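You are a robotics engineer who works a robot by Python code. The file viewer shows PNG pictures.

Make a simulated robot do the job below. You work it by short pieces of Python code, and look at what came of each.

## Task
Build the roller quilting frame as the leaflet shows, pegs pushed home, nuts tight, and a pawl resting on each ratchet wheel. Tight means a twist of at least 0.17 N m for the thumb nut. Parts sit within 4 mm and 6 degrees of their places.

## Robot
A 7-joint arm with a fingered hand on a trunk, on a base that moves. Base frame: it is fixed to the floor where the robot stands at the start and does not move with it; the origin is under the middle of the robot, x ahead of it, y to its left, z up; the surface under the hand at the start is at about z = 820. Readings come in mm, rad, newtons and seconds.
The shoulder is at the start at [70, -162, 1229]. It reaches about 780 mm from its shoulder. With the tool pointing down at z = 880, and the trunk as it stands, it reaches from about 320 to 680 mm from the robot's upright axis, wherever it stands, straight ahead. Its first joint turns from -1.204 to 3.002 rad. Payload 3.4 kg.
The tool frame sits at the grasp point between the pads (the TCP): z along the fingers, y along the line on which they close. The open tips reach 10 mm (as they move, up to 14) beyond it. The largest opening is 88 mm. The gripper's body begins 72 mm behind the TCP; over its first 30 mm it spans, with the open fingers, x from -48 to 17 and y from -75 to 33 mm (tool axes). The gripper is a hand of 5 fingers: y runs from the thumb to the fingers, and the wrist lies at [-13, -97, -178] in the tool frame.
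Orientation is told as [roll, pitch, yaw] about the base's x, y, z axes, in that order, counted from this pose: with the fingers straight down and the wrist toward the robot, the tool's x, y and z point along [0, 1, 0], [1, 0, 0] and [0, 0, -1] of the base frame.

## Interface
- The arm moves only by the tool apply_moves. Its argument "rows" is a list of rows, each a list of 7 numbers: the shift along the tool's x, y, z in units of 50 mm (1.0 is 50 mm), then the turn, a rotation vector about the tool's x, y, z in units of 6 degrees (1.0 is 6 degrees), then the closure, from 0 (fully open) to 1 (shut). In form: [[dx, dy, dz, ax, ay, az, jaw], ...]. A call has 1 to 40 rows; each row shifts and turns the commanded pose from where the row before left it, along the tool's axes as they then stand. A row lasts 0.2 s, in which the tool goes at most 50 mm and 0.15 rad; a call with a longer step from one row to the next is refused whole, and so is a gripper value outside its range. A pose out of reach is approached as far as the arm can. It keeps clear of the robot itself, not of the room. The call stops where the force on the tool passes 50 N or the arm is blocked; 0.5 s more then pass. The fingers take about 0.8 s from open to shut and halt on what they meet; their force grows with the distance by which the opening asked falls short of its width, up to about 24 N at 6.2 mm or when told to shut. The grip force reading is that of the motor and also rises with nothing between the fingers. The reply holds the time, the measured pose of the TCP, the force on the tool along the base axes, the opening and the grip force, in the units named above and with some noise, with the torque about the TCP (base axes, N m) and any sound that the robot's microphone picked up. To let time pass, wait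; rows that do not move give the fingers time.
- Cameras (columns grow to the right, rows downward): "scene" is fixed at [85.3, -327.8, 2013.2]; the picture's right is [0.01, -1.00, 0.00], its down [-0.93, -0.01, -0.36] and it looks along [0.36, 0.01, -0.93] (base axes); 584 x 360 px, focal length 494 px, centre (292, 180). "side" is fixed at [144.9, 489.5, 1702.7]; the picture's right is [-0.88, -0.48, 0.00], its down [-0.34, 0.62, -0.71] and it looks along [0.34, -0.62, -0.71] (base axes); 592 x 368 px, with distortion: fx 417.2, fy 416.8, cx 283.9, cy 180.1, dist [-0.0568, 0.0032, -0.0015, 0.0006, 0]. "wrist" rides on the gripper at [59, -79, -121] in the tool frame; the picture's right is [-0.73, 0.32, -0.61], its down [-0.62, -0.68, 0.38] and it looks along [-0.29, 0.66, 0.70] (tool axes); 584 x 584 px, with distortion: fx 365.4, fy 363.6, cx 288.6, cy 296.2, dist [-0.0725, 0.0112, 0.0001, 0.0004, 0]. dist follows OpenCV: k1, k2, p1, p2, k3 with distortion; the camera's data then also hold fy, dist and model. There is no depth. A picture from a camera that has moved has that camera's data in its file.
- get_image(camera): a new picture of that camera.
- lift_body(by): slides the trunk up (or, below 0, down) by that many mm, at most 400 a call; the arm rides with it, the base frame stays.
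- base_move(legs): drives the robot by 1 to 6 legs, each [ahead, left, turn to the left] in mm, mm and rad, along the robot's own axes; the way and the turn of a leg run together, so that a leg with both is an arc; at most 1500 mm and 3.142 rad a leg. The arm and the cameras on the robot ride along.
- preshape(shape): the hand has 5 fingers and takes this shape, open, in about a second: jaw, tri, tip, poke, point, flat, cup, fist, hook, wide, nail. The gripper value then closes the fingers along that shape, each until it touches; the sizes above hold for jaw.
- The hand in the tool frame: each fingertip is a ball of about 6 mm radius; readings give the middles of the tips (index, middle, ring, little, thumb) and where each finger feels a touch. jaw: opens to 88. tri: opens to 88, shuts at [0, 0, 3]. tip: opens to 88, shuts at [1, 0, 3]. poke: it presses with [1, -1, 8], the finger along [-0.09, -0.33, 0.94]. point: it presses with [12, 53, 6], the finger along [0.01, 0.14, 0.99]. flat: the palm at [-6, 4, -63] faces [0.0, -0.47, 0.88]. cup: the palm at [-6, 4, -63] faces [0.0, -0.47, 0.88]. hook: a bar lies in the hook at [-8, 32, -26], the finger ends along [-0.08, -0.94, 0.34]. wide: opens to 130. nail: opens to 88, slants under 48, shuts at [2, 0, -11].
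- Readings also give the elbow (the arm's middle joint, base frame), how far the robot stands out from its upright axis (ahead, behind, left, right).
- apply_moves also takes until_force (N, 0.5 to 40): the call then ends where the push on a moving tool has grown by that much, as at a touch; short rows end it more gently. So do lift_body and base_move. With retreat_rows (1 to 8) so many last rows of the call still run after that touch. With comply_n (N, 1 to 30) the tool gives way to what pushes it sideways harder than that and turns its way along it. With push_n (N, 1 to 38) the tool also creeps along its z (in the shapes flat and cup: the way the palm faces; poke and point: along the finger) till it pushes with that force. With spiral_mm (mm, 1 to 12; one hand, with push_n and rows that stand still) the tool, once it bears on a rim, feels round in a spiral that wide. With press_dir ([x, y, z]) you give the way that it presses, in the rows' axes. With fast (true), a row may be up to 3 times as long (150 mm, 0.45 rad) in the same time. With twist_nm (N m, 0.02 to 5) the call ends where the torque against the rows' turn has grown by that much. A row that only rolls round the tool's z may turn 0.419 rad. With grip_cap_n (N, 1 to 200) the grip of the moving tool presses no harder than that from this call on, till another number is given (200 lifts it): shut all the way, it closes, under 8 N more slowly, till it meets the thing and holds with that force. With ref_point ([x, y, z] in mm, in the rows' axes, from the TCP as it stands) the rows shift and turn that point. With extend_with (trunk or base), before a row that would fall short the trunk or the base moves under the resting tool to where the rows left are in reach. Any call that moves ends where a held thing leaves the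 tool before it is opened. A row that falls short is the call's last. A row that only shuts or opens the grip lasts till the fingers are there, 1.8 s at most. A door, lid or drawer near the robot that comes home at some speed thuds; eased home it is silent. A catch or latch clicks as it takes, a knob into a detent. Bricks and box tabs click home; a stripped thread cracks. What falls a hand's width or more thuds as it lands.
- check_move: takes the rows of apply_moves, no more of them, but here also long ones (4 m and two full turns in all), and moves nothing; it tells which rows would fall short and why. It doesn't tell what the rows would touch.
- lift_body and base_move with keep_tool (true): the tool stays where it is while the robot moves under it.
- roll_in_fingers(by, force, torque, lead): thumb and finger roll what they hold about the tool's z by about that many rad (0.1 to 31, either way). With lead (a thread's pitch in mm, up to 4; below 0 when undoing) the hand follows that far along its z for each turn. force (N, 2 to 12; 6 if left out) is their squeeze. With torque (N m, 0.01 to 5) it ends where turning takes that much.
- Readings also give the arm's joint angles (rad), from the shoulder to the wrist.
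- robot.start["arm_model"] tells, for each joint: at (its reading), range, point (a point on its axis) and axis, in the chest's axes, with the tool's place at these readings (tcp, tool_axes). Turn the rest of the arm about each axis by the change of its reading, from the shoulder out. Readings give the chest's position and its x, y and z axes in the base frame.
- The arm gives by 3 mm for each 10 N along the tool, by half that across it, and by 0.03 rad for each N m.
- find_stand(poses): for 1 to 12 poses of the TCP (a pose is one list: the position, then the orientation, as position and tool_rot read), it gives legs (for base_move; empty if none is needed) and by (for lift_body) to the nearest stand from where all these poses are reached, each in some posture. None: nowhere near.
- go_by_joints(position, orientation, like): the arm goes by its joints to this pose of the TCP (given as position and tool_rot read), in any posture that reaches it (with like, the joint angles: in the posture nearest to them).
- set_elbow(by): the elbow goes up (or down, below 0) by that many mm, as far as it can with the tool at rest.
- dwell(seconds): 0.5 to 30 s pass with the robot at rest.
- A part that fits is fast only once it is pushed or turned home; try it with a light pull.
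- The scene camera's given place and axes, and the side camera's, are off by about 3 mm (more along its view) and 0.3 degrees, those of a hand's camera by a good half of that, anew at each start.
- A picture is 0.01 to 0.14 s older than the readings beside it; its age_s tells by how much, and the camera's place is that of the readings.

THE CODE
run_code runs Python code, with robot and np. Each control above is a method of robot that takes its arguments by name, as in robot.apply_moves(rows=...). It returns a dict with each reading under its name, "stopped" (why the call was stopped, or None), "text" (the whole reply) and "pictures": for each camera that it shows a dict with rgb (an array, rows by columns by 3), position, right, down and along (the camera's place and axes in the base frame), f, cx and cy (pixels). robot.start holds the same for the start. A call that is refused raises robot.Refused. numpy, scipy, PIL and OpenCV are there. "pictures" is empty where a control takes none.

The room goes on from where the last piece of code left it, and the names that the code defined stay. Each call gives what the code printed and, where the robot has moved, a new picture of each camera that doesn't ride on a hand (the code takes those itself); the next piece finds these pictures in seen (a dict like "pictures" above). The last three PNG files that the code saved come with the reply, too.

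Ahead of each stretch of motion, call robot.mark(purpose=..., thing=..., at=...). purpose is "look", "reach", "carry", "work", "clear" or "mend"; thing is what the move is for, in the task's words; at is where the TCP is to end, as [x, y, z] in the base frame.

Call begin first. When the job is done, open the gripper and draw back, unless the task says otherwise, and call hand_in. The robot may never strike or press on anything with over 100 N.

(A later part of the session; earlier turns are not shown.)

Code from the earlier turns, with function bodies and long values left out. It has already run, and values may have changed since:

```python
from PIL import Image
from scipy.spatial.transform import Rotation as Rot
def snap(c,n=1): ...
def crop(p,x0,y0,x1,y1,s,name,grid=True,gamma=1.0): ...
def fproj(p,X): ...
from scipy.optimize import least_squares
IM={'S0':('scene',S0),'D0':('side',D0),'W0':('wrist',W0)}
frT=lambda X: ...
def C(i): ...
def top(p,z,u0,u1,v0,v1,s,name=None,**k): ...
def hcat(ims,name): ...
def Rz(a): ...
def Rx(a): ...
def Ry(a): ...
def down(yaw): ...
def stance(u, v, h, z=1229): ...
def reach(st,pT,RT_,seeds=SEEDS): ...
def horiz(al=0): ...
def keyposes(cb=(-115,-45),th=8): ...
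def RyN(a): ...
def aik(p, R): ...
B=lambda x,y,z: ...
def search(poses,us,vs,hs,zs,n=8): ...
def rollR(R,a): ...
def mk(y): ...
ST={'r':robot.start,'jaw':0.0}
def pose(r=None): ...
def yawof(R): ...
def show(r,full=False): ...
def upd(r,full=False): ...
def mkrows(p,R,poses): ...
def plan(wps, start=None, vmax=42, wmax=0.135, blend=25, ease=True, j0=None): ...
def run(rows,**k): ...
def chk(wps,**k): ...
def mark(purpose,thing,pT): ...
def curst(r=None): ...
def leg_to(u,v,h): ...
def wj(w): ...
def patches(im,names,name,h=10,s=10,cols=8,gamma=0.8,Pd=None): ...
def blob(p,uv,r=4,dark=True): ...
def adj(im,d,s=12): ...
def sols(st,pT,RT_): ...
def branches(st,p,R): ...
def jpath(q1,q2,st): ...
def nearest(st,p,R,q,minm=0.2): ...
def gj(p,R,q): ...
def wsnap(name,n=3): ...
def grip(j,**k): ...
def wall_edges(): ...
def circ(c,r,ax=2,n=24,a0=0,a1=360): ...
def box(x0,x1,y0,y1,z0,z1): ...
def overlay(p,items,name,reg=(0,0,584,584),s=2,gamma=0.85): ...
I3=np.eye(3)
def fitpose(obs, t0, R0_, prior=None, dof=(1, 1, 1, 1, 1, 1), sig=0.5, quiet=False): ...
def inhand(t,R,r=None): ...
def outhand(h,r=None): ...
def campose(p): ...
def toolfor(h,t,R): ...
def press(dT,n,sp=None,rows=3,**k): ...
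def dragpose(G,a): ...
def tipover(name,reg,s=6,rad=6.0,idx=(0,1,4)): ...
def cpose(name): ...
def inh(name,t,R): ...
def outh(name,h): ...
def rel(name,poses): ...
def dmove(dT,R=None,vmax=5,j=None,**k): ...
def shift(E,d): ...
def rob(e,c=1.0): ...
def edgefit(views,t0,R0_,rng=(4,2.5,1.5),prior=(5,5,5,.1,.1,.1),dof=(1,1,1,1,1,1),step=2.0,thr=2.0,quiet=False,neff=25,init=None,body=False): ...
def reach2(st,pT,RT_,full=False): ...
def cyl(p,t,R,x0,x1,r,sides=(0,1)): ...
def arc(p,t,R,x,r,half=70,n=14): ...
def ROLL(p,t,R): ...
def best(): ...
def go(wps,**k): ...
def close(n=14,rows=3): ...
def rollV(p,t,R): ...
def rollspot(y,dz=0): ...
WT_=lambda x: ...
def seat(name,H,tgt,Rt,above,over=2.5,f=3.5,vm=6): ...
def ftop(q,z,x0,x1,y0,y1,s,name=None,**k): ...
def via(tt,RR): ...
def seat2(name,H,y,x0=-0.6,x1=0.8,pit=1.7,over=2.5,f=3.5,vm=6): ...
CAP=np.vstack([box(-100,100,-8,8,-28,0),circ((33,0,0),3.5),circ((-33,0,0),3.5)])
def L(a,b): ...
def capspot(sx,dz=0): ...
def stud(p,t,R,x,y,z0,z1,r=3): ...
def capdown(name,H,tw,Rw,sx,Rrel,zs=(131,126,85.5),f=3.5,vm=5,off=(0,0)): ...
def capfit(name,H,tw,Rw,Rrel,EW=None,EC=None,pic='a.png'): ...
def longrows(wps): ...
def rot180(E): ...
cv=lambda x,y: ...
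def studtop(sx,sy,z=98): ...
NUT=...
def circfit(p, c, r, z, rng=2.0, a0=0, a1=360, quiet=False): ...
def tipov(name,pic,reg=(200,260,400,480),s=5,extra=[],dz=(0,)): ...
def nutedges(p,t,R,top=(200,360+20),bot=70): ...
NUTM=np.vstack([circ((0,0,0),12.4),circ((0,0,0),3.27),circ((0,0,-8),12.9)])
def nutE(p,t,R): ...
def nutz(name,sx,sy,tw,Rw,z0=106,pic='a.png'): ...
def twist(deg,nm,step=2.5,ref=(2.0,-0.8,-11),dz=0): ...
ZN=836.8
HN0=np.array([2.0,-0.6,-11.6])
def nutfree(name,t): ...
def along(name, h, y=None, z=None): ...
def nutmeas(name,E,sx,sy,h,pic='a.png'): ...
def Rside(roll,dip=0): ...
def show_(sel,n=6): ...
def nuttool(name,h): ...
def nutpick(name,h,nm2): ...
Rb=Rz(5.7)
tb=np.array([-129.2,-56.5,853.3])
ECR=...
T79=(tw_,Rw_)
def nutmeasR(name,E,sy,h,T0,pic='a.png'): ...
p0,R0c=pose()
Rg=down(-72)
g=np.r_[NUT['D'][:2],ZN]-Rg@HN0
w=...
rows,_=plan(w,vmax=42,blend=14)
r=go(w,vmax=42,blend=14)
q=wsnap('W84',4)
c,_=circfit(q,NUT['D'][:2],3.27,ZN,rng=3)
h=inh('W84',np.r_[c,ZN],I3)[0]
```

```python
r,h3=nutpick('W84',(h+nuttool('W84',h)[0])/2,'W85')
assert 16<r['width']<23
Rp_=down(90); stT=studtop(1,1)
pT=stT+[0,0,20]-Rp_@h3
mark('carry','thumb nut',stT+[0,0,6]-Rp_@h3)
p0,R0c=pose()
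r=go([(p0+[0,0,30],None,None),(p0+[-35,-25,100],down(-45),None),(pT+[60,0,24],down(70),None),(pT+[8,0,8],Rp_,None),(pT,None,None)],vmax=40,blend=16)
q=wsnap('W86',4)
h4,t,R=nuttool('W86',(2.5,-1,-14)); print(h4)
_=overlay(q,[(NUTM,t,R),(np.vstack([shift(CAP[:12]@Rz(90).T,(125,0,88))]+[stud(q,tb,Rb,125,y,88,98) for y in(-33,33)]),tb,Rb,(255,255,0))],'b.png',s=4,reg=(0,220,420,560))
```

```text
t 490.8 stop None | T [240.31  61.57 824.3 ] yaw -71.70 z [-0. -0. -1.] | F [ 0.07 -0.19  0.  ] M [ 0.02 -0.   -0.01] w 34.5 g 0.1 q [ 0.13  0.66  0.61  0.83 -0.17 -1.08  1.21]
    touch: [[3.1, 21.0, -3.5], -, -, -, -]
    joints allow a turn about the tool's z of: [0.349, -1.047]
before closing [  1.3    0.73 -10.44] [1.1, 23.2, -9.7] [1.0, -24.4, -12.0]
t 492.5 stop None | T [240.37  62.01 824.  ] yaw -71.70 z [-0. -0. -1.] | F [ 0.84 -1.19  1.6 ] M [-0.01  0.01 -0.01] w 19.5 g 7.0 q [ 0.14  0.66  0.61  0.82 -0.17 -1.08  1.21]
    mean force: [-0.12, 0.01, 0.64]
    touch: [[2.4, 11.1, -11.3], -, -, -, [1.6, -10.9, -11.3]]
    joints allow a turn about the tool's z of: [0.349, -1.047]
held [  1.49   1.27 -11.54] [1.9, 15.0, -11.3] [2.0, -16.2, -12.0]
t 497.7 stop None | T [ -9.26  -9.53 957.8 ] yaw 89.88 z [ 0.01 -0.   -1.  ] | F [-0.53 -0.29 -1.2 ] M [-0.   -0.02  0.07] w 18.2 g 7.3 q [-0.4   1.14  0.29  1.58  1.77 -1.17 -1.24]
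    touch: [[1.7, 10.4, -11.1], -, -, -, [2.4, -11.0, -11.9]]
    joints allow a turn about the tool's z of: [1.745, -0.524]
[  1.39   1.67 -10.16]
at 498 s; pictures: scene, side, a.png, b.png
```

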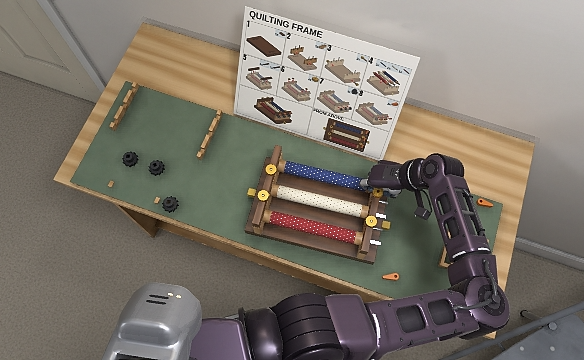

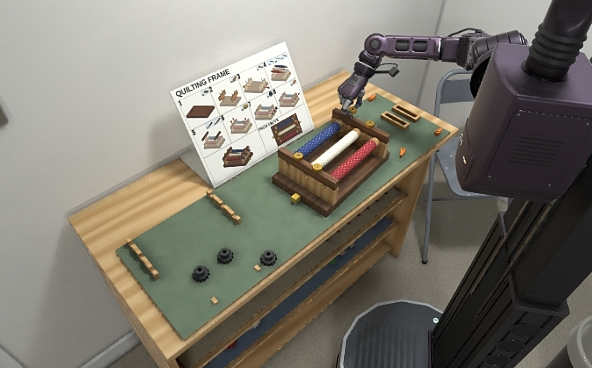

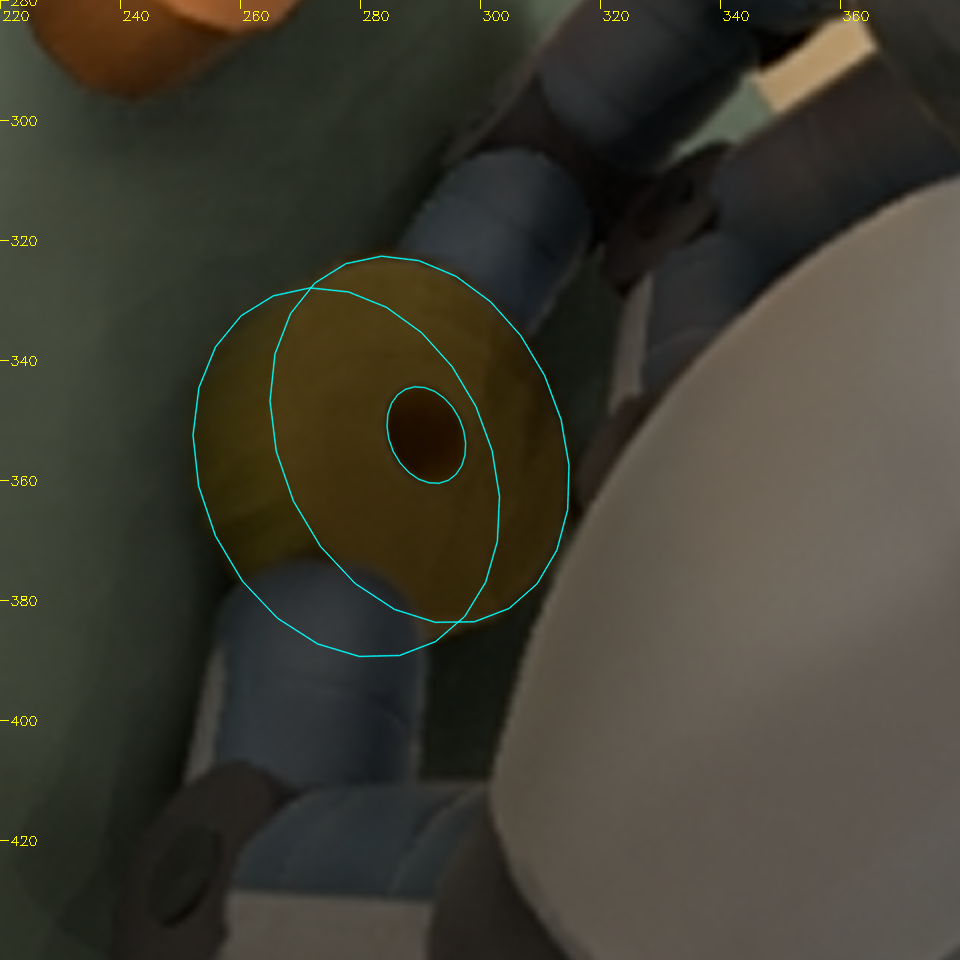

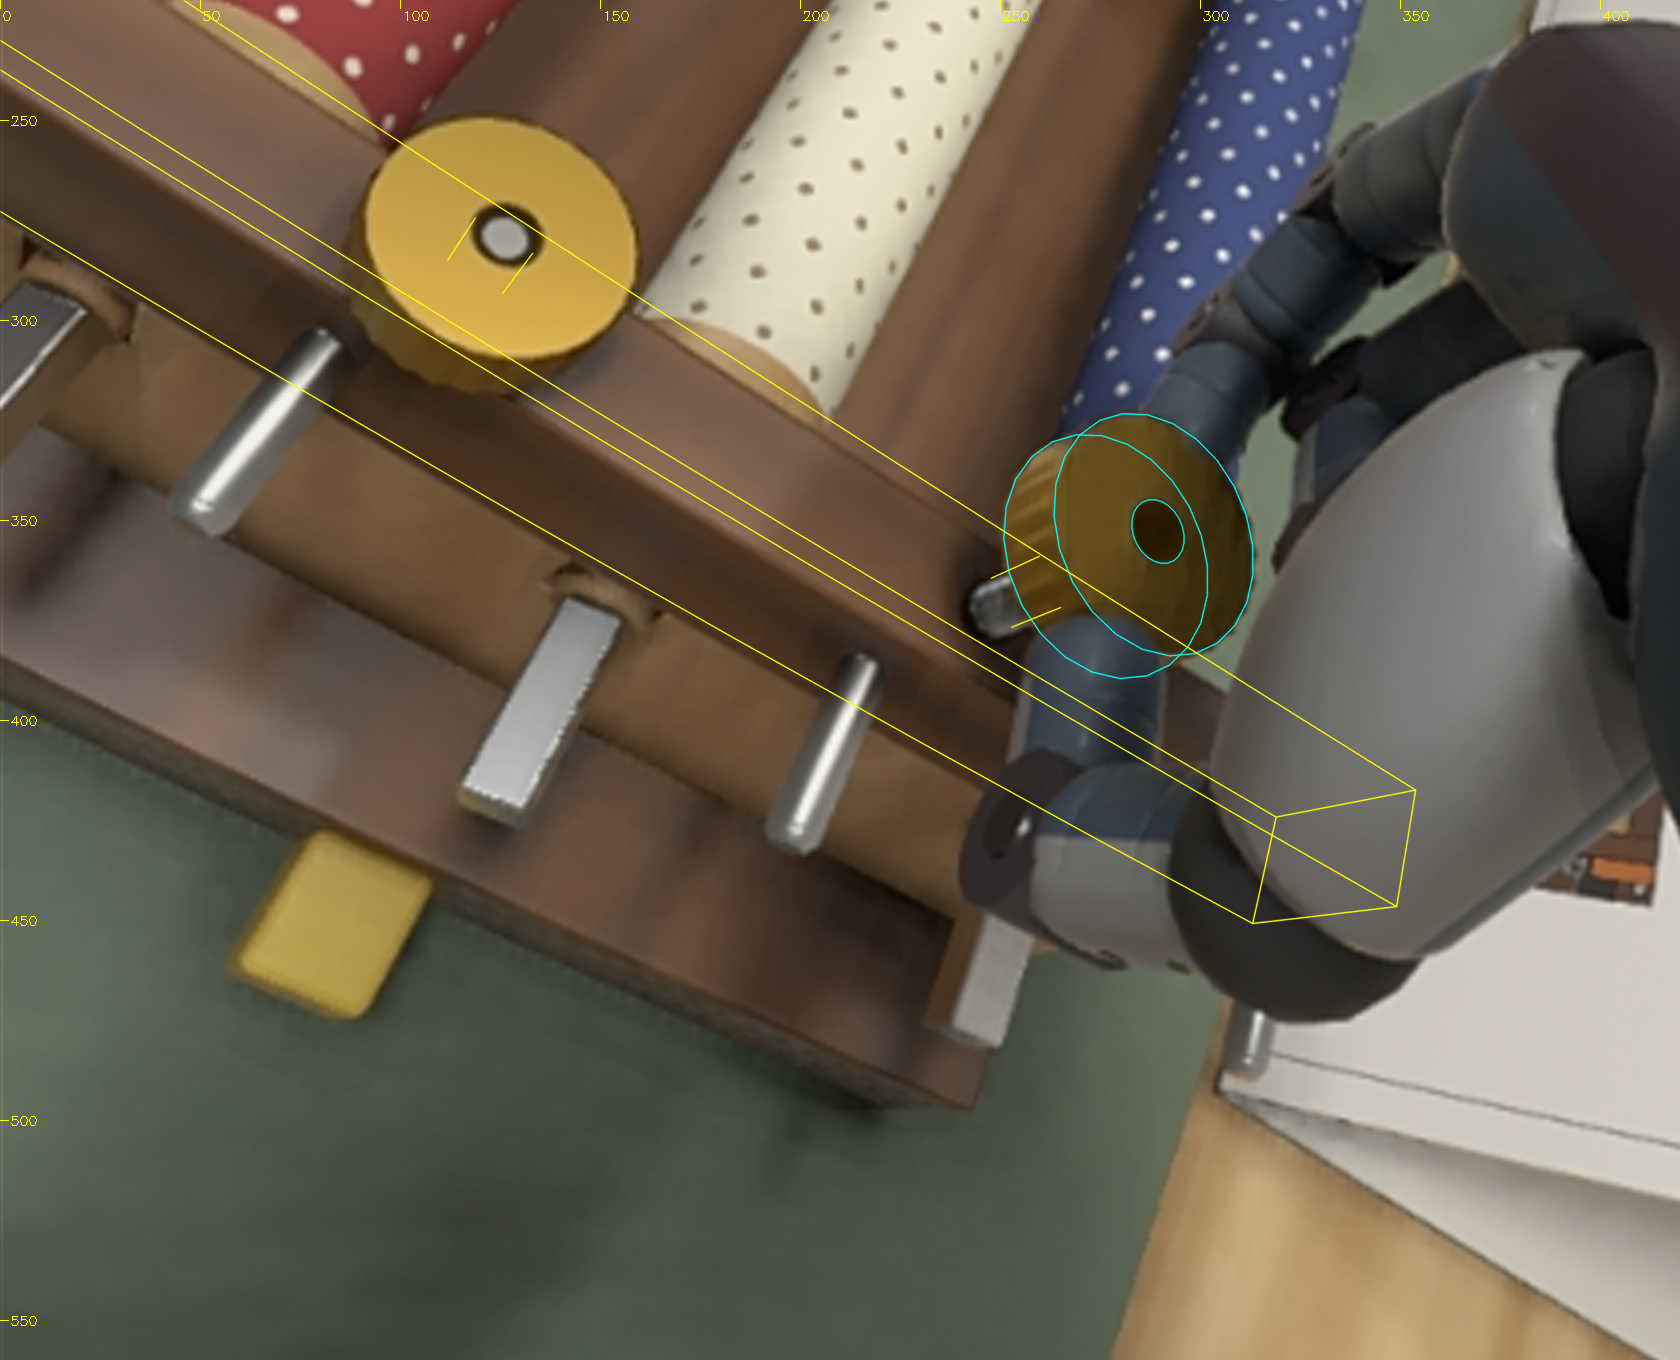

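```python
def ERB(q,t,R): return np.vstack([L((117,-95,88),(117,-50,88)),L((117,-15,88),(117,22,88)),L((133,-80,88),(133,-48,88)),L((133,-20,88),(133,30,88)),L((133,-56,60),(133,-10,60)),L((133,10,60),(133,50,60)),
  L((160,-60,0),(160,98,0)),L((150,100,0),(159,100,0)),L((133,-45,0),(133,60,0)),circ((125,-33,98),2.1,n=12),circ((125,-33,98.7),3.3,n=12),circ((125,-33,98.7),12.6,n=24,a0=100,a1=300)])
E=ERB(q,tb,Rb)
t0_=tb+[0.5,0,-1.5]
tw_,Rw_=edgefit([(q,np.vstack([E,stud(q,tb,Rb,125,33,88.5,92)]))],t0_,Rb,rng=(7,4,2.5,1.5),step=0.6,body=True,prior=(4,4,3,.01,.015,.02))
s=inh('W86',tw_+Rw_@[125,33,98],I3)[0]; print('stud in tool',s,'nut',h4, inh('W86',tw_,Rw_)[1][:,2])
its=[(NUTM,t,R),(np.vstack([E,circ((125,33,88),3),stud(q,tw_,Rw_,125,33,88,96)]),tw_,Rw_,(255,255,0))]
hcat([overlay(q,its,None,s=3.2,reg=(0,220,340,520),gamma=0.65),overlay(q,its,None,s=14,reg=(230,345,285,400),gamma=0.6)],'a.png')
T86=(tw_,Rw_); E86=E
```

```text
t [-130.36  -56.82  851.83] rpy [-0.72  0.84  5.53] n 751 / 985 med 0.33 sd [0.15 0.85 0.96 0.33 0.16 0.15]
stud in tool [ 1.51 -0.22 10.85] nut [  1.39   1.67 -10.16] [-0.02 -0.02 -1.  ]
at 498 s; pictures: a.png
```

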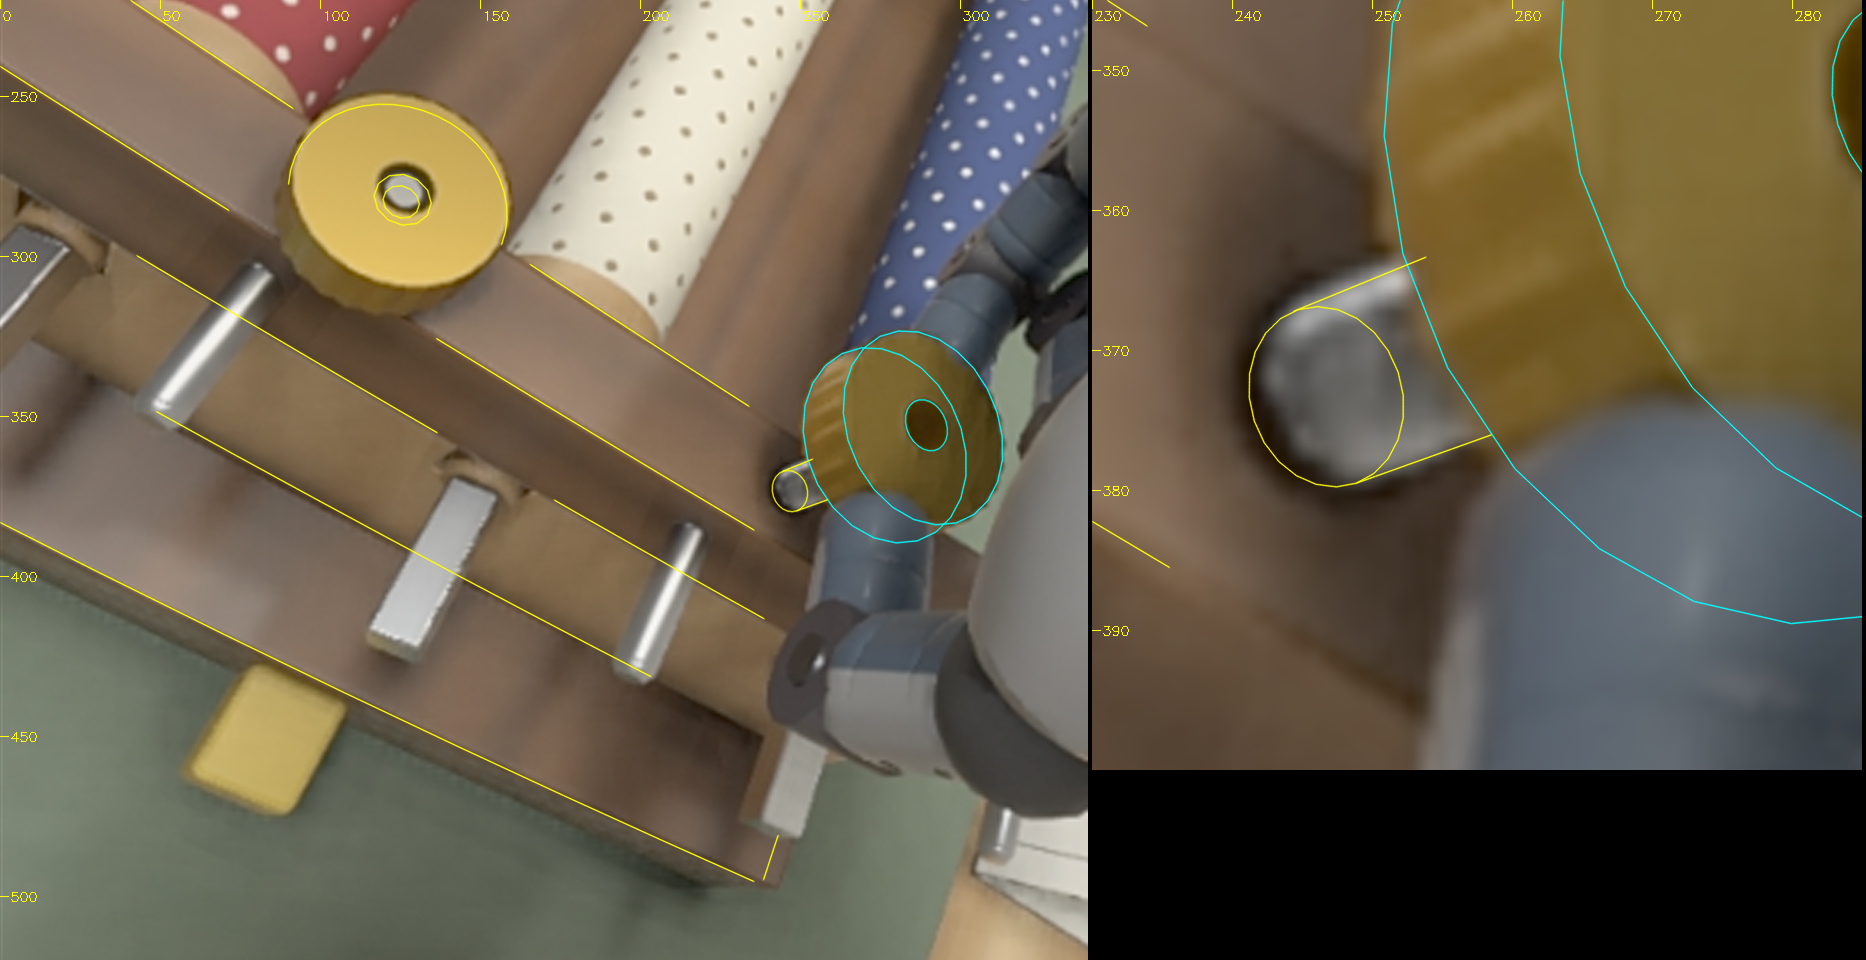

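```python
ims=[]
for nm,pts in [('W79',[(203,425),(313,480),(396,517),(128,417),(245,473),(333,513)]),('W86',[(51,344),(199,424),(312,481),(123,440),(241,476),(126,280)])]:
    ims.append(np.hstack([crop(C(nm),x-15,y-15,x+15,y+15,11,None,gamma=0.8) for x,y in pts]))
Image.fromarray(np.vstack(ims)).save('a.png')
```

```text
at 498 s; pictures: a.png
```

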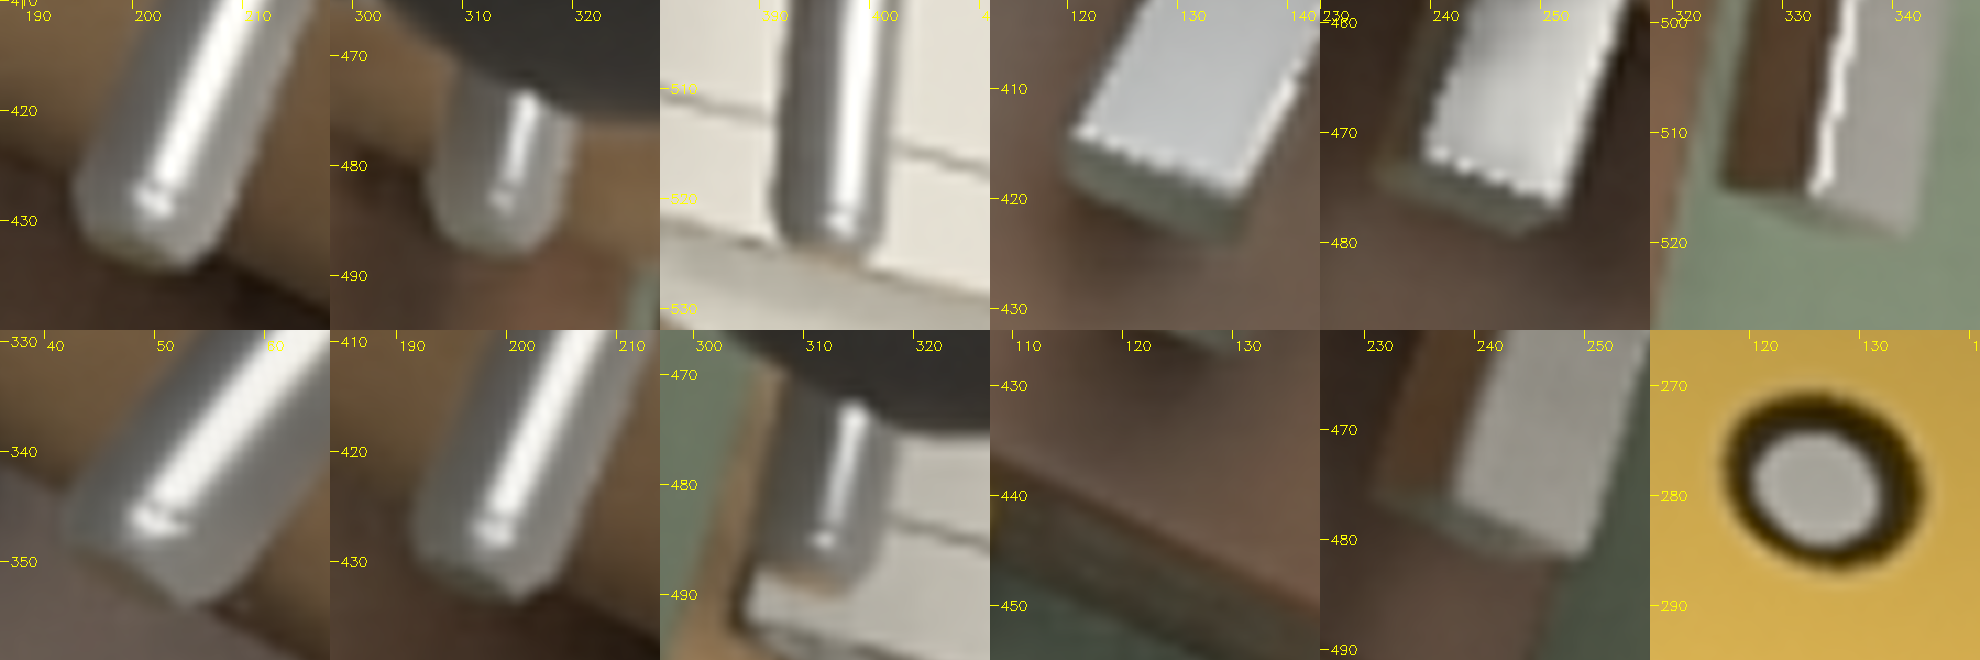

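```python
q79=C('W79'); q86=C('W86')
o79=[(199.8,432.3),(311.8,487.0),(395.8,524.8)]; o86=[(48.3,351.0),(197.2,431.5),(310.3,488.6)]
c79=[((117,-100,88),(128,280)),((133,-100,88),(106.25,310.5)),((133,-100,60),(91.5,331)),((133,100,88),(422.75,489.25))]
def res(x):
    P=[np.array([x[0],x[1]+66*k,x[2]]) for k in(-1,0,1)]; out=[]
    for (q_,o,T,xx,ex) in [(q79,o79,T79,x[3:9],c79),(q86,o86,(tb,Rb),x[9:15],[((125,-33,x[15]),(126.1,279.4))])]:
        t_=T[0]+xx[:3]; R_=Rot.from_rotvec(xx[3:]).as_matrix()@T[1]; t_=t_+T[1]@[125,0,88]-R_@[125,0,88]
        for X,uv in list(zip(P,o))+ex:
            u,v=fproj(q_,frT(R_@np.array(X,float)+t_)); out+=[(u-uv[0])/0.4,(v-uv[1])/0.4]
        out+=list(xx[:3]/4)+list(xx[3:]/0.008)
    out.append((x[15]-98.5)/1.0)
    return np.array(out,float)
s_=least_squares(res,np.r_[158,25,80,np.zeros(12),98.5]); x=s_.x; print(x[:3],x[15],(s_.fun*0.4).round(1))
def un(T,xx):
    t_=T[0]+xx[:3]; R_=Rot.from_rotvec(xx[3:]).as_matrix()@T[1]; return t_+T[1]@[125,0,88]-R_@[125,0,88],R_
Ta,Tb=un(T79,x[3:9]),un((tb,Rb),x[9:15]); print(np.degrees(x[6:9]),np.degrees(x[12:15]))
print('79 stud',inh('W79',Ta[0]+Ta[1]@[125,-33,98],I3)[0],'86 stud',inh('W86',Tb[0]+Tb[1]@[125,33,98],I3)[0])
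PINX,PINY,PINZ=x[:3]
its=[(np.vstack([E86,circ((125,33,88),3),stud(q,*Tb,125,33,88,96)]+[circ((PINX,PINY+66*k,PINZ),2,0,12) for k in(-1,0,1)]),*Tb,(255,255,0))]
hcat([overlay(q86,its,None,s=3.2,reg=(0,220,340,520),gamma=0.65),overlay(q86,its,None,s=14,reg=(230,345,285,400),gamma=0.6)],'a.png')
```

```text
[155.37  25.75  77.22] 99.11977417617068 [ 0.1  0.4  0.  -0.5 -0.1  0.2 -0.4  0.3  0.1 -0.5  0.3 -0.   0.1  0.1  0.   0.   0.1 -0.3 -0.1  0.2 -0.1  0.   0.1 -0.1  0.  -0.   0.   0.1  0.   0.  -0.2 -0.1 -0.
 -0.5  0.2]
[-0.34 -0.11  0.2 ] [-0.17 -0.02 -0.55]
79 stud [ 0.43 -0.01 10.78] 86 stud [ 1.94 -0.51  9.14]
at 498 s; pictures: a.png
```

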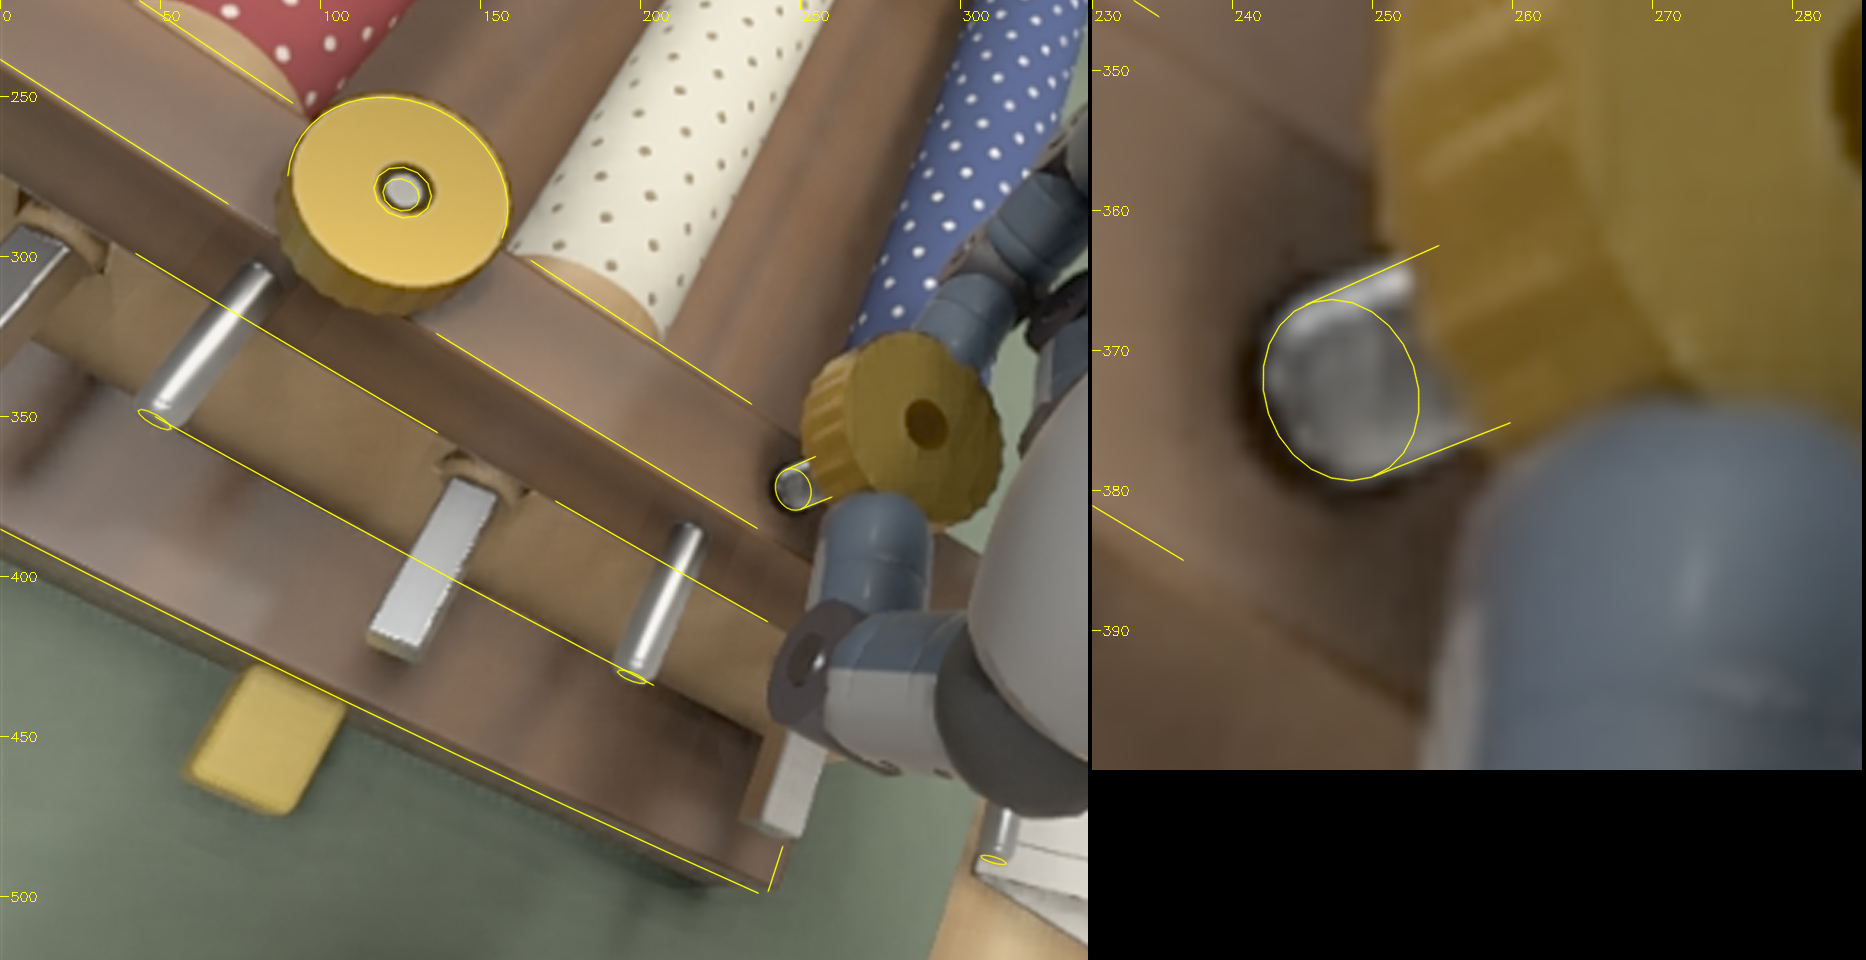

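```python
z0=pose()[0][2]
rows=[[0.0,-1.2/50,2.5/50,0,0,0,1.0]]+[[0,0,3/50,0,0,0,1.0]]*2+[[0,0,1.5/50,0,0,0,1.0]]*5
r=run(rows,until_force=2.5)
print('dz',z0-pose()[0][2])
h2,s=nutmeasR('W87',E86,1,(2.5,-1,-14),Tb)
```

```text
t 499.9 stop None | T [ -5.95  -8.07 942.  ] yaw 89.76 z [ 0.  0. -1.] | F [-0.52  1.51  0.3 ] M [-0.03 -0.    0.03] w 18.3 g 6.9 q [-0.36  1.11  0.24  1.53  1.76 -1.16 -1.28]
    touch: [[2.1, 10.8, -10.3], -, -, -, [3.1, -10.6, -11.8]]
    joints allow a turn about the tool's z of: [1.745, -0.524]
dz 15.799999999999955
nut top in tool [  1.83   1.78 -10.02] axis [ 0.   -0.02 -1.  ] stud top [ 2.71  1.04 -4.52] nut top over stud top 5.5
at 500 s; pictures: scene, side, a.png
```

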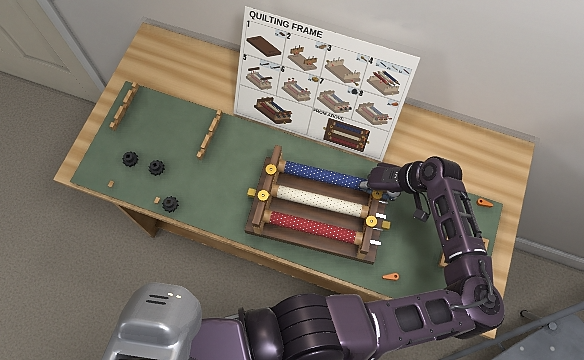

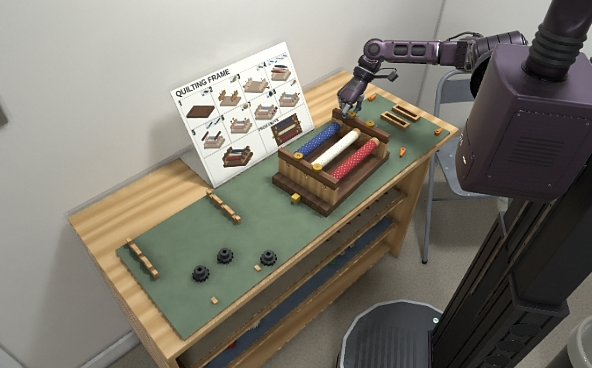

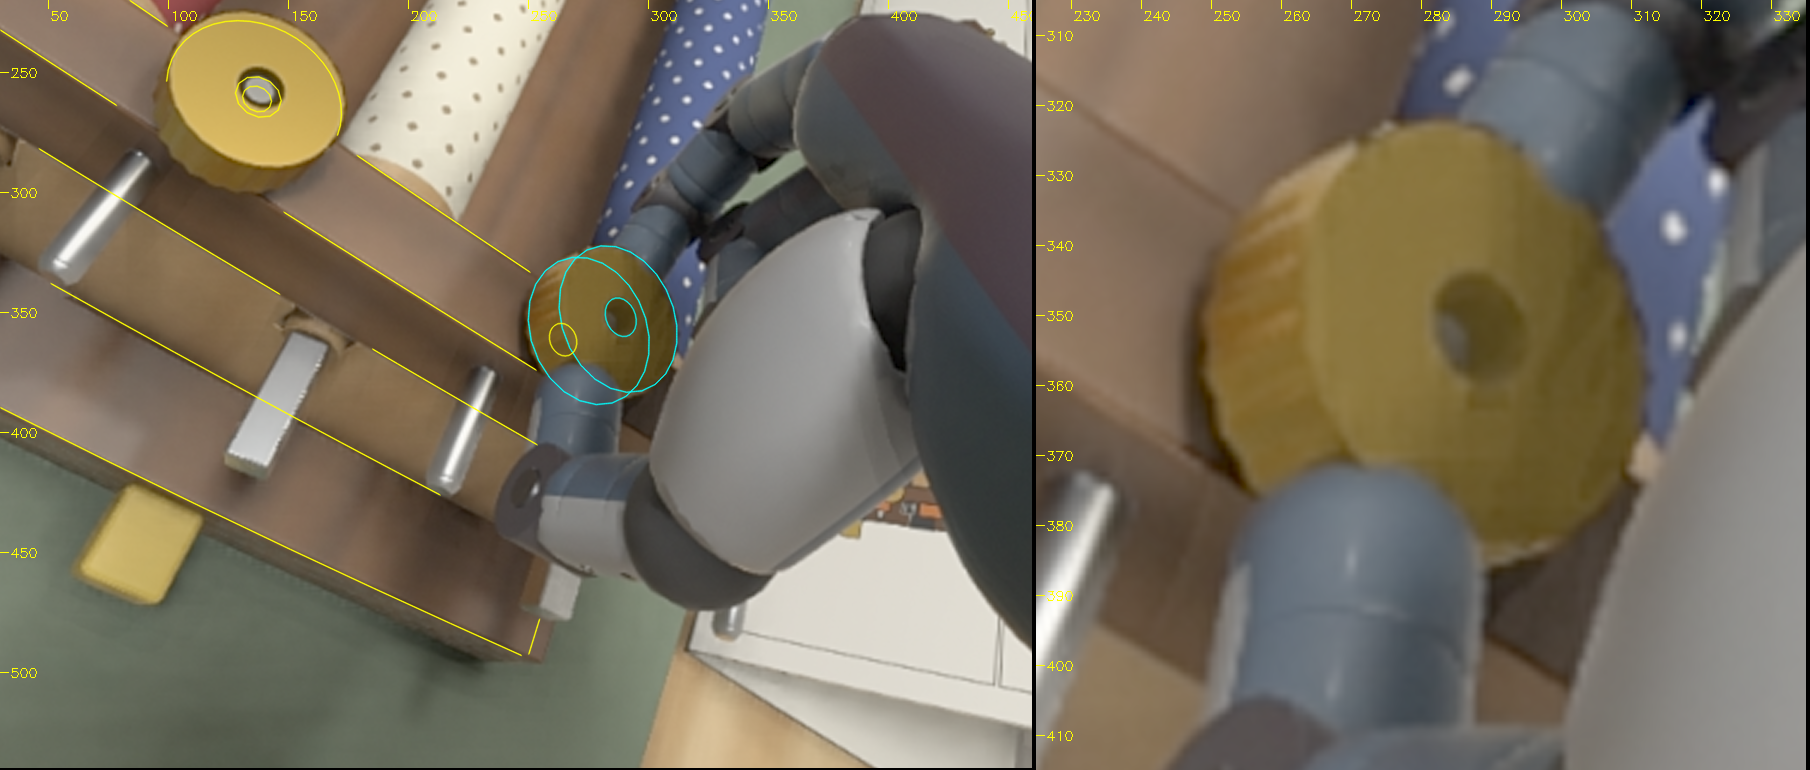

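```python
mark('work','thumb nut',pose()[0]-[0,0,5])
r=robot.roll_in_fingers(by=16.3,force=8,lead=2.0); upd(r); ST['jaw']=wj(26)
q=wsnap('W88',4); crop(q,225,305,335,415,8,'a.png',gamma=0.55); print(nuttool('W88',(2.5,-1.5,-14))[0])
```

```text
t 553.3 stop it turns too hard, or the strokes slip, at about 0.15 N m | T [ -6.05  -8.1  938.7 ] yaw 89.76 z [ 0.01  0.   -1.  ] | F [ 0.   0.  -0.2] M [ 0.   -0.01  0.01] w 25.5 g 0.0 q [-0.35  1.1   0.23  1.52  1.75 -1.16 -1.29]
    fingers rolled: 16.109
    strokes: 27
    stopped: it turns too hard, or the strokes slip, at about 0.15 N m
[  2.81   1.17 -13.17]
at 553 s; pictures: scene, side, a.png
```

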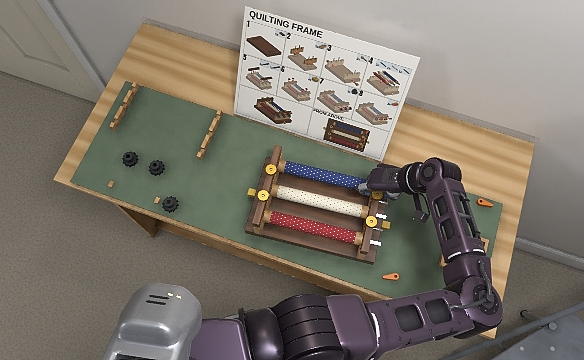

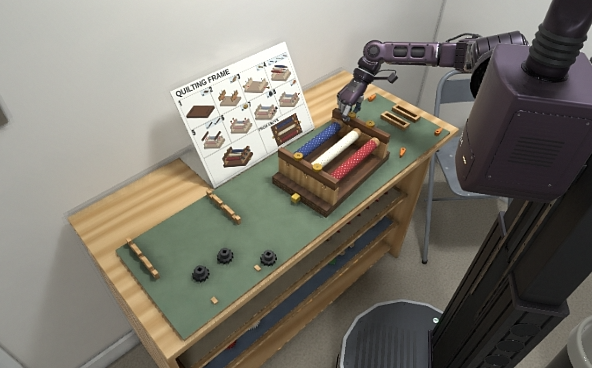

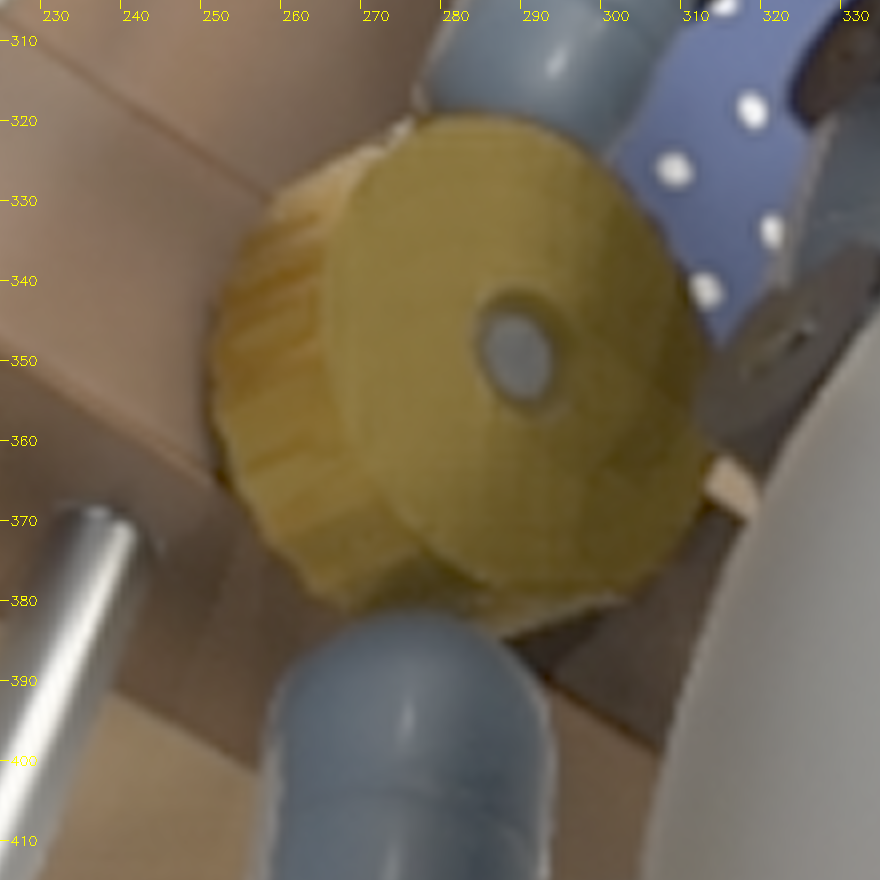

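```python
r=upd(robot.apply_moves(rows=[[1.2/50,0.8/50,0,0,0,0,1.0],[0,0,0,0,0,0,1.0]],grip_cap_n=20)); ST['jaw']=1
r=twist(60,0.24,ref=(1.6,0,-11))
q=wsnap('W89',3); crop(q,225,305,335,415,8,'a.png',gamma=0.55)
IM['S']=('scene',snap('scene',8)); IM['D']=('side',snap('side',8)); S,D=C('S'),C('D')
hcat([top(S,852,-665,-445,-205,-60,4.5),top(D,852,-665,-445,-205,-60,4.5)],'b.png')
```

```text
t 554.3 stop None | T [ -6.95  -8.84 936.8 ] yaw 89.65 z [ 0.  0. -1.] | F [0.87 3.9  0.3 ] M [-0.01 -0.03 -0.05] w 19.3 g 20.1 q [-0.35  1.1   0.23  1.52  1.75 -1.16 -1.29]
    touch: [[3.9, 11.3, -11.6], -, -, -, [2.5, -11.8, -11.3]]
    joints allow a turn about the tool's z of: [1.745, -0.524]
t 557.2 stop stopped in row 9: the torque grew by the amount asked; the commanded pose is now the measured one | T [ -7.36  -6.44 939.1 ] yaw 73.38 z [-0.01 -0.   -1.  ] | F [1.2  6.02 0.2 ] M [-0.09  0.04  0.19] w 15.8 g 20.1 q [-0.51  1.07  0.35  1.65  1.65 -0.98 -0.97]
    touch: [[3.2, 11.8, -9.3], -, -, -, [2.5, -10.8, -12.3]]
    joints allow a turn about the tool's z of: [1.571, -0.873]
    stopped in row 9: the torque grew by the amount asked; the commanded pose is now the measured one
turned 16.272001381715384 torque [0.07, 0.07, 0.19] [5.6, 13.8, -9.5] [0.0, -13.4, -11.9]
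at 557 s; pictures: scene, side, a.png, b.png
```

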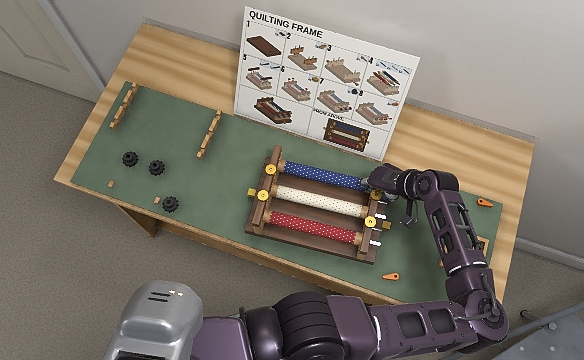

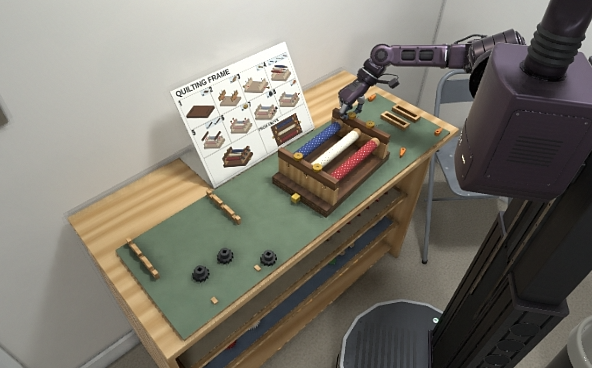

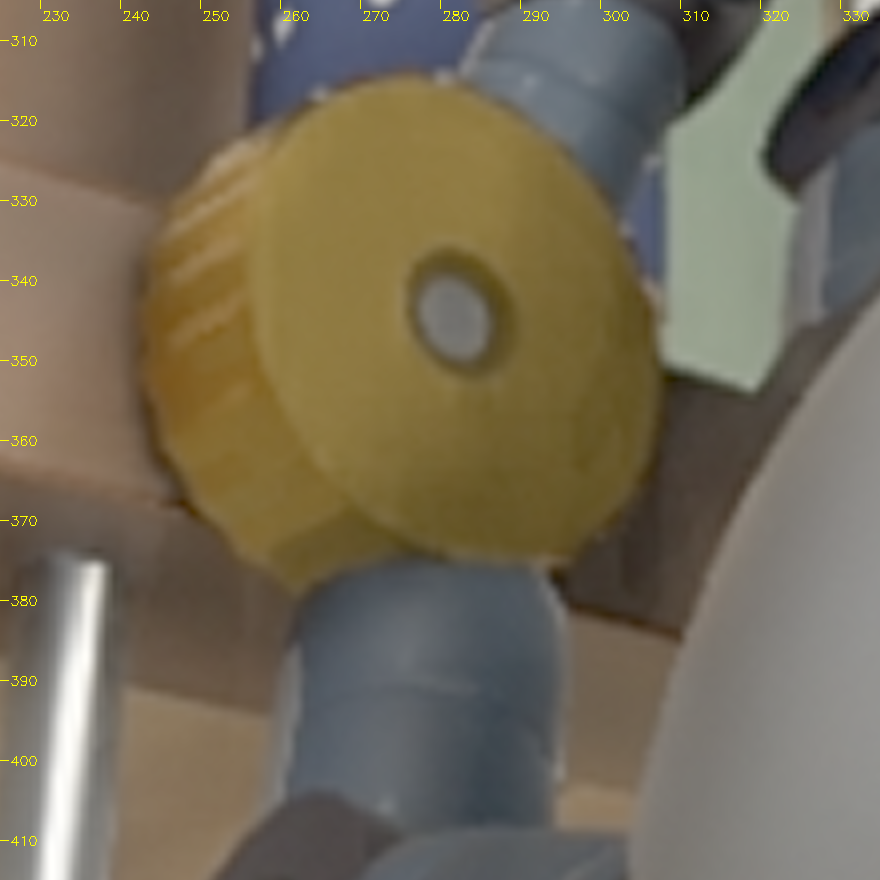

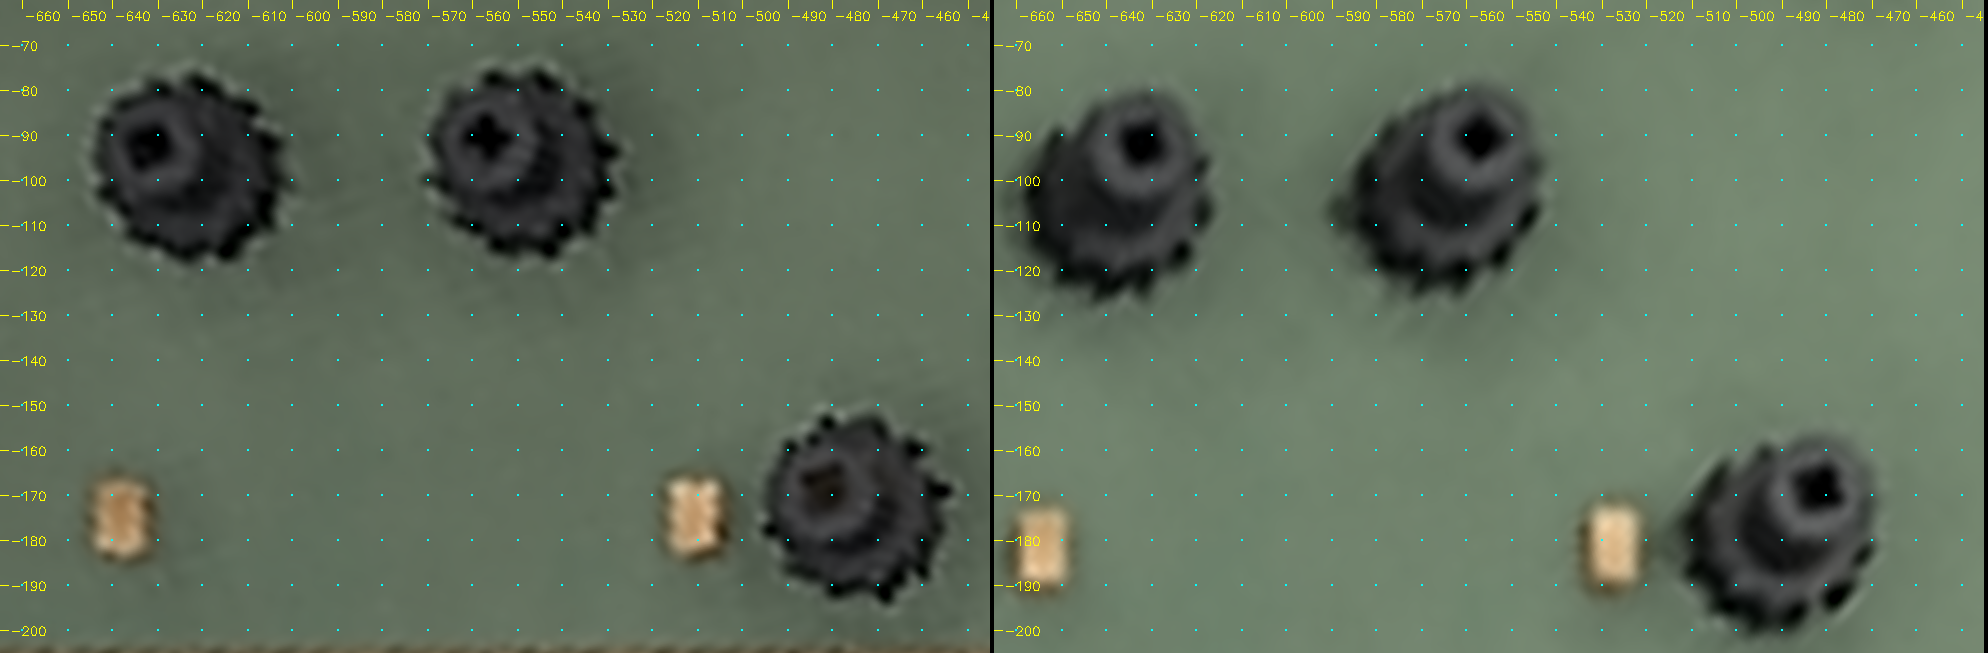

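```python
r=run([[0,0,0,0,0,0,wj(30)]])
q=wsnap('W90',3); h=nuttool('W90',(5,0,-13))[0]; print(h)
d=h-np.array([1.3,0.3,-12.5]); print(d)
r=upd(robot.apply_moves(rows=[[float(d[0]/50),float(d[1]/50),0,0,0,0,wj(30)],[0,0,0,0,0,0,wj(30)]]))
q=wsnap('W91',3); h=nuttool('W91',(2.5,-1,-14))[0]; print(h)
crop(q,225,305,335,415,8,'a.png',gamma=0.55);
```

```text
t 559.4 stop None | T [ -5.15  -6.1  939.  ] yaw 73.95 z [-0.01 -0.01 -1.  ] | F [ 0.25  0.19 -0.7 ] M [ 0.   -0.03  0.02] w 31.1 g 0.0 q [-0.5   1.07  0.35  1.63  1.66 -0.99 -0.99]
    mean force: [0.71, -0.46, -0.57]
    joints allow a turn about the tool's z of: [1.571, -0.873]
[  4.17   0.71 -10.16]
[2.87 0.41 2.34]
t 560.0 stop None | T [ -7.64 -12.36 938.8 ] yaw 73.32 z [ 0.  0. -1.] | F [0.31 0.64 0.  ] M [-0.03  0.02  0.02] w 31.0 g 0.0 q [-0.53  1.07  0.36  1.67  1.64 -0.97 -0.96]
    joints allow a turn about the tool's z of: [1.396, -0.873]
[  1.84  -2.27 -14.35]
at 560 s; pictures: scene, side, a.png
```

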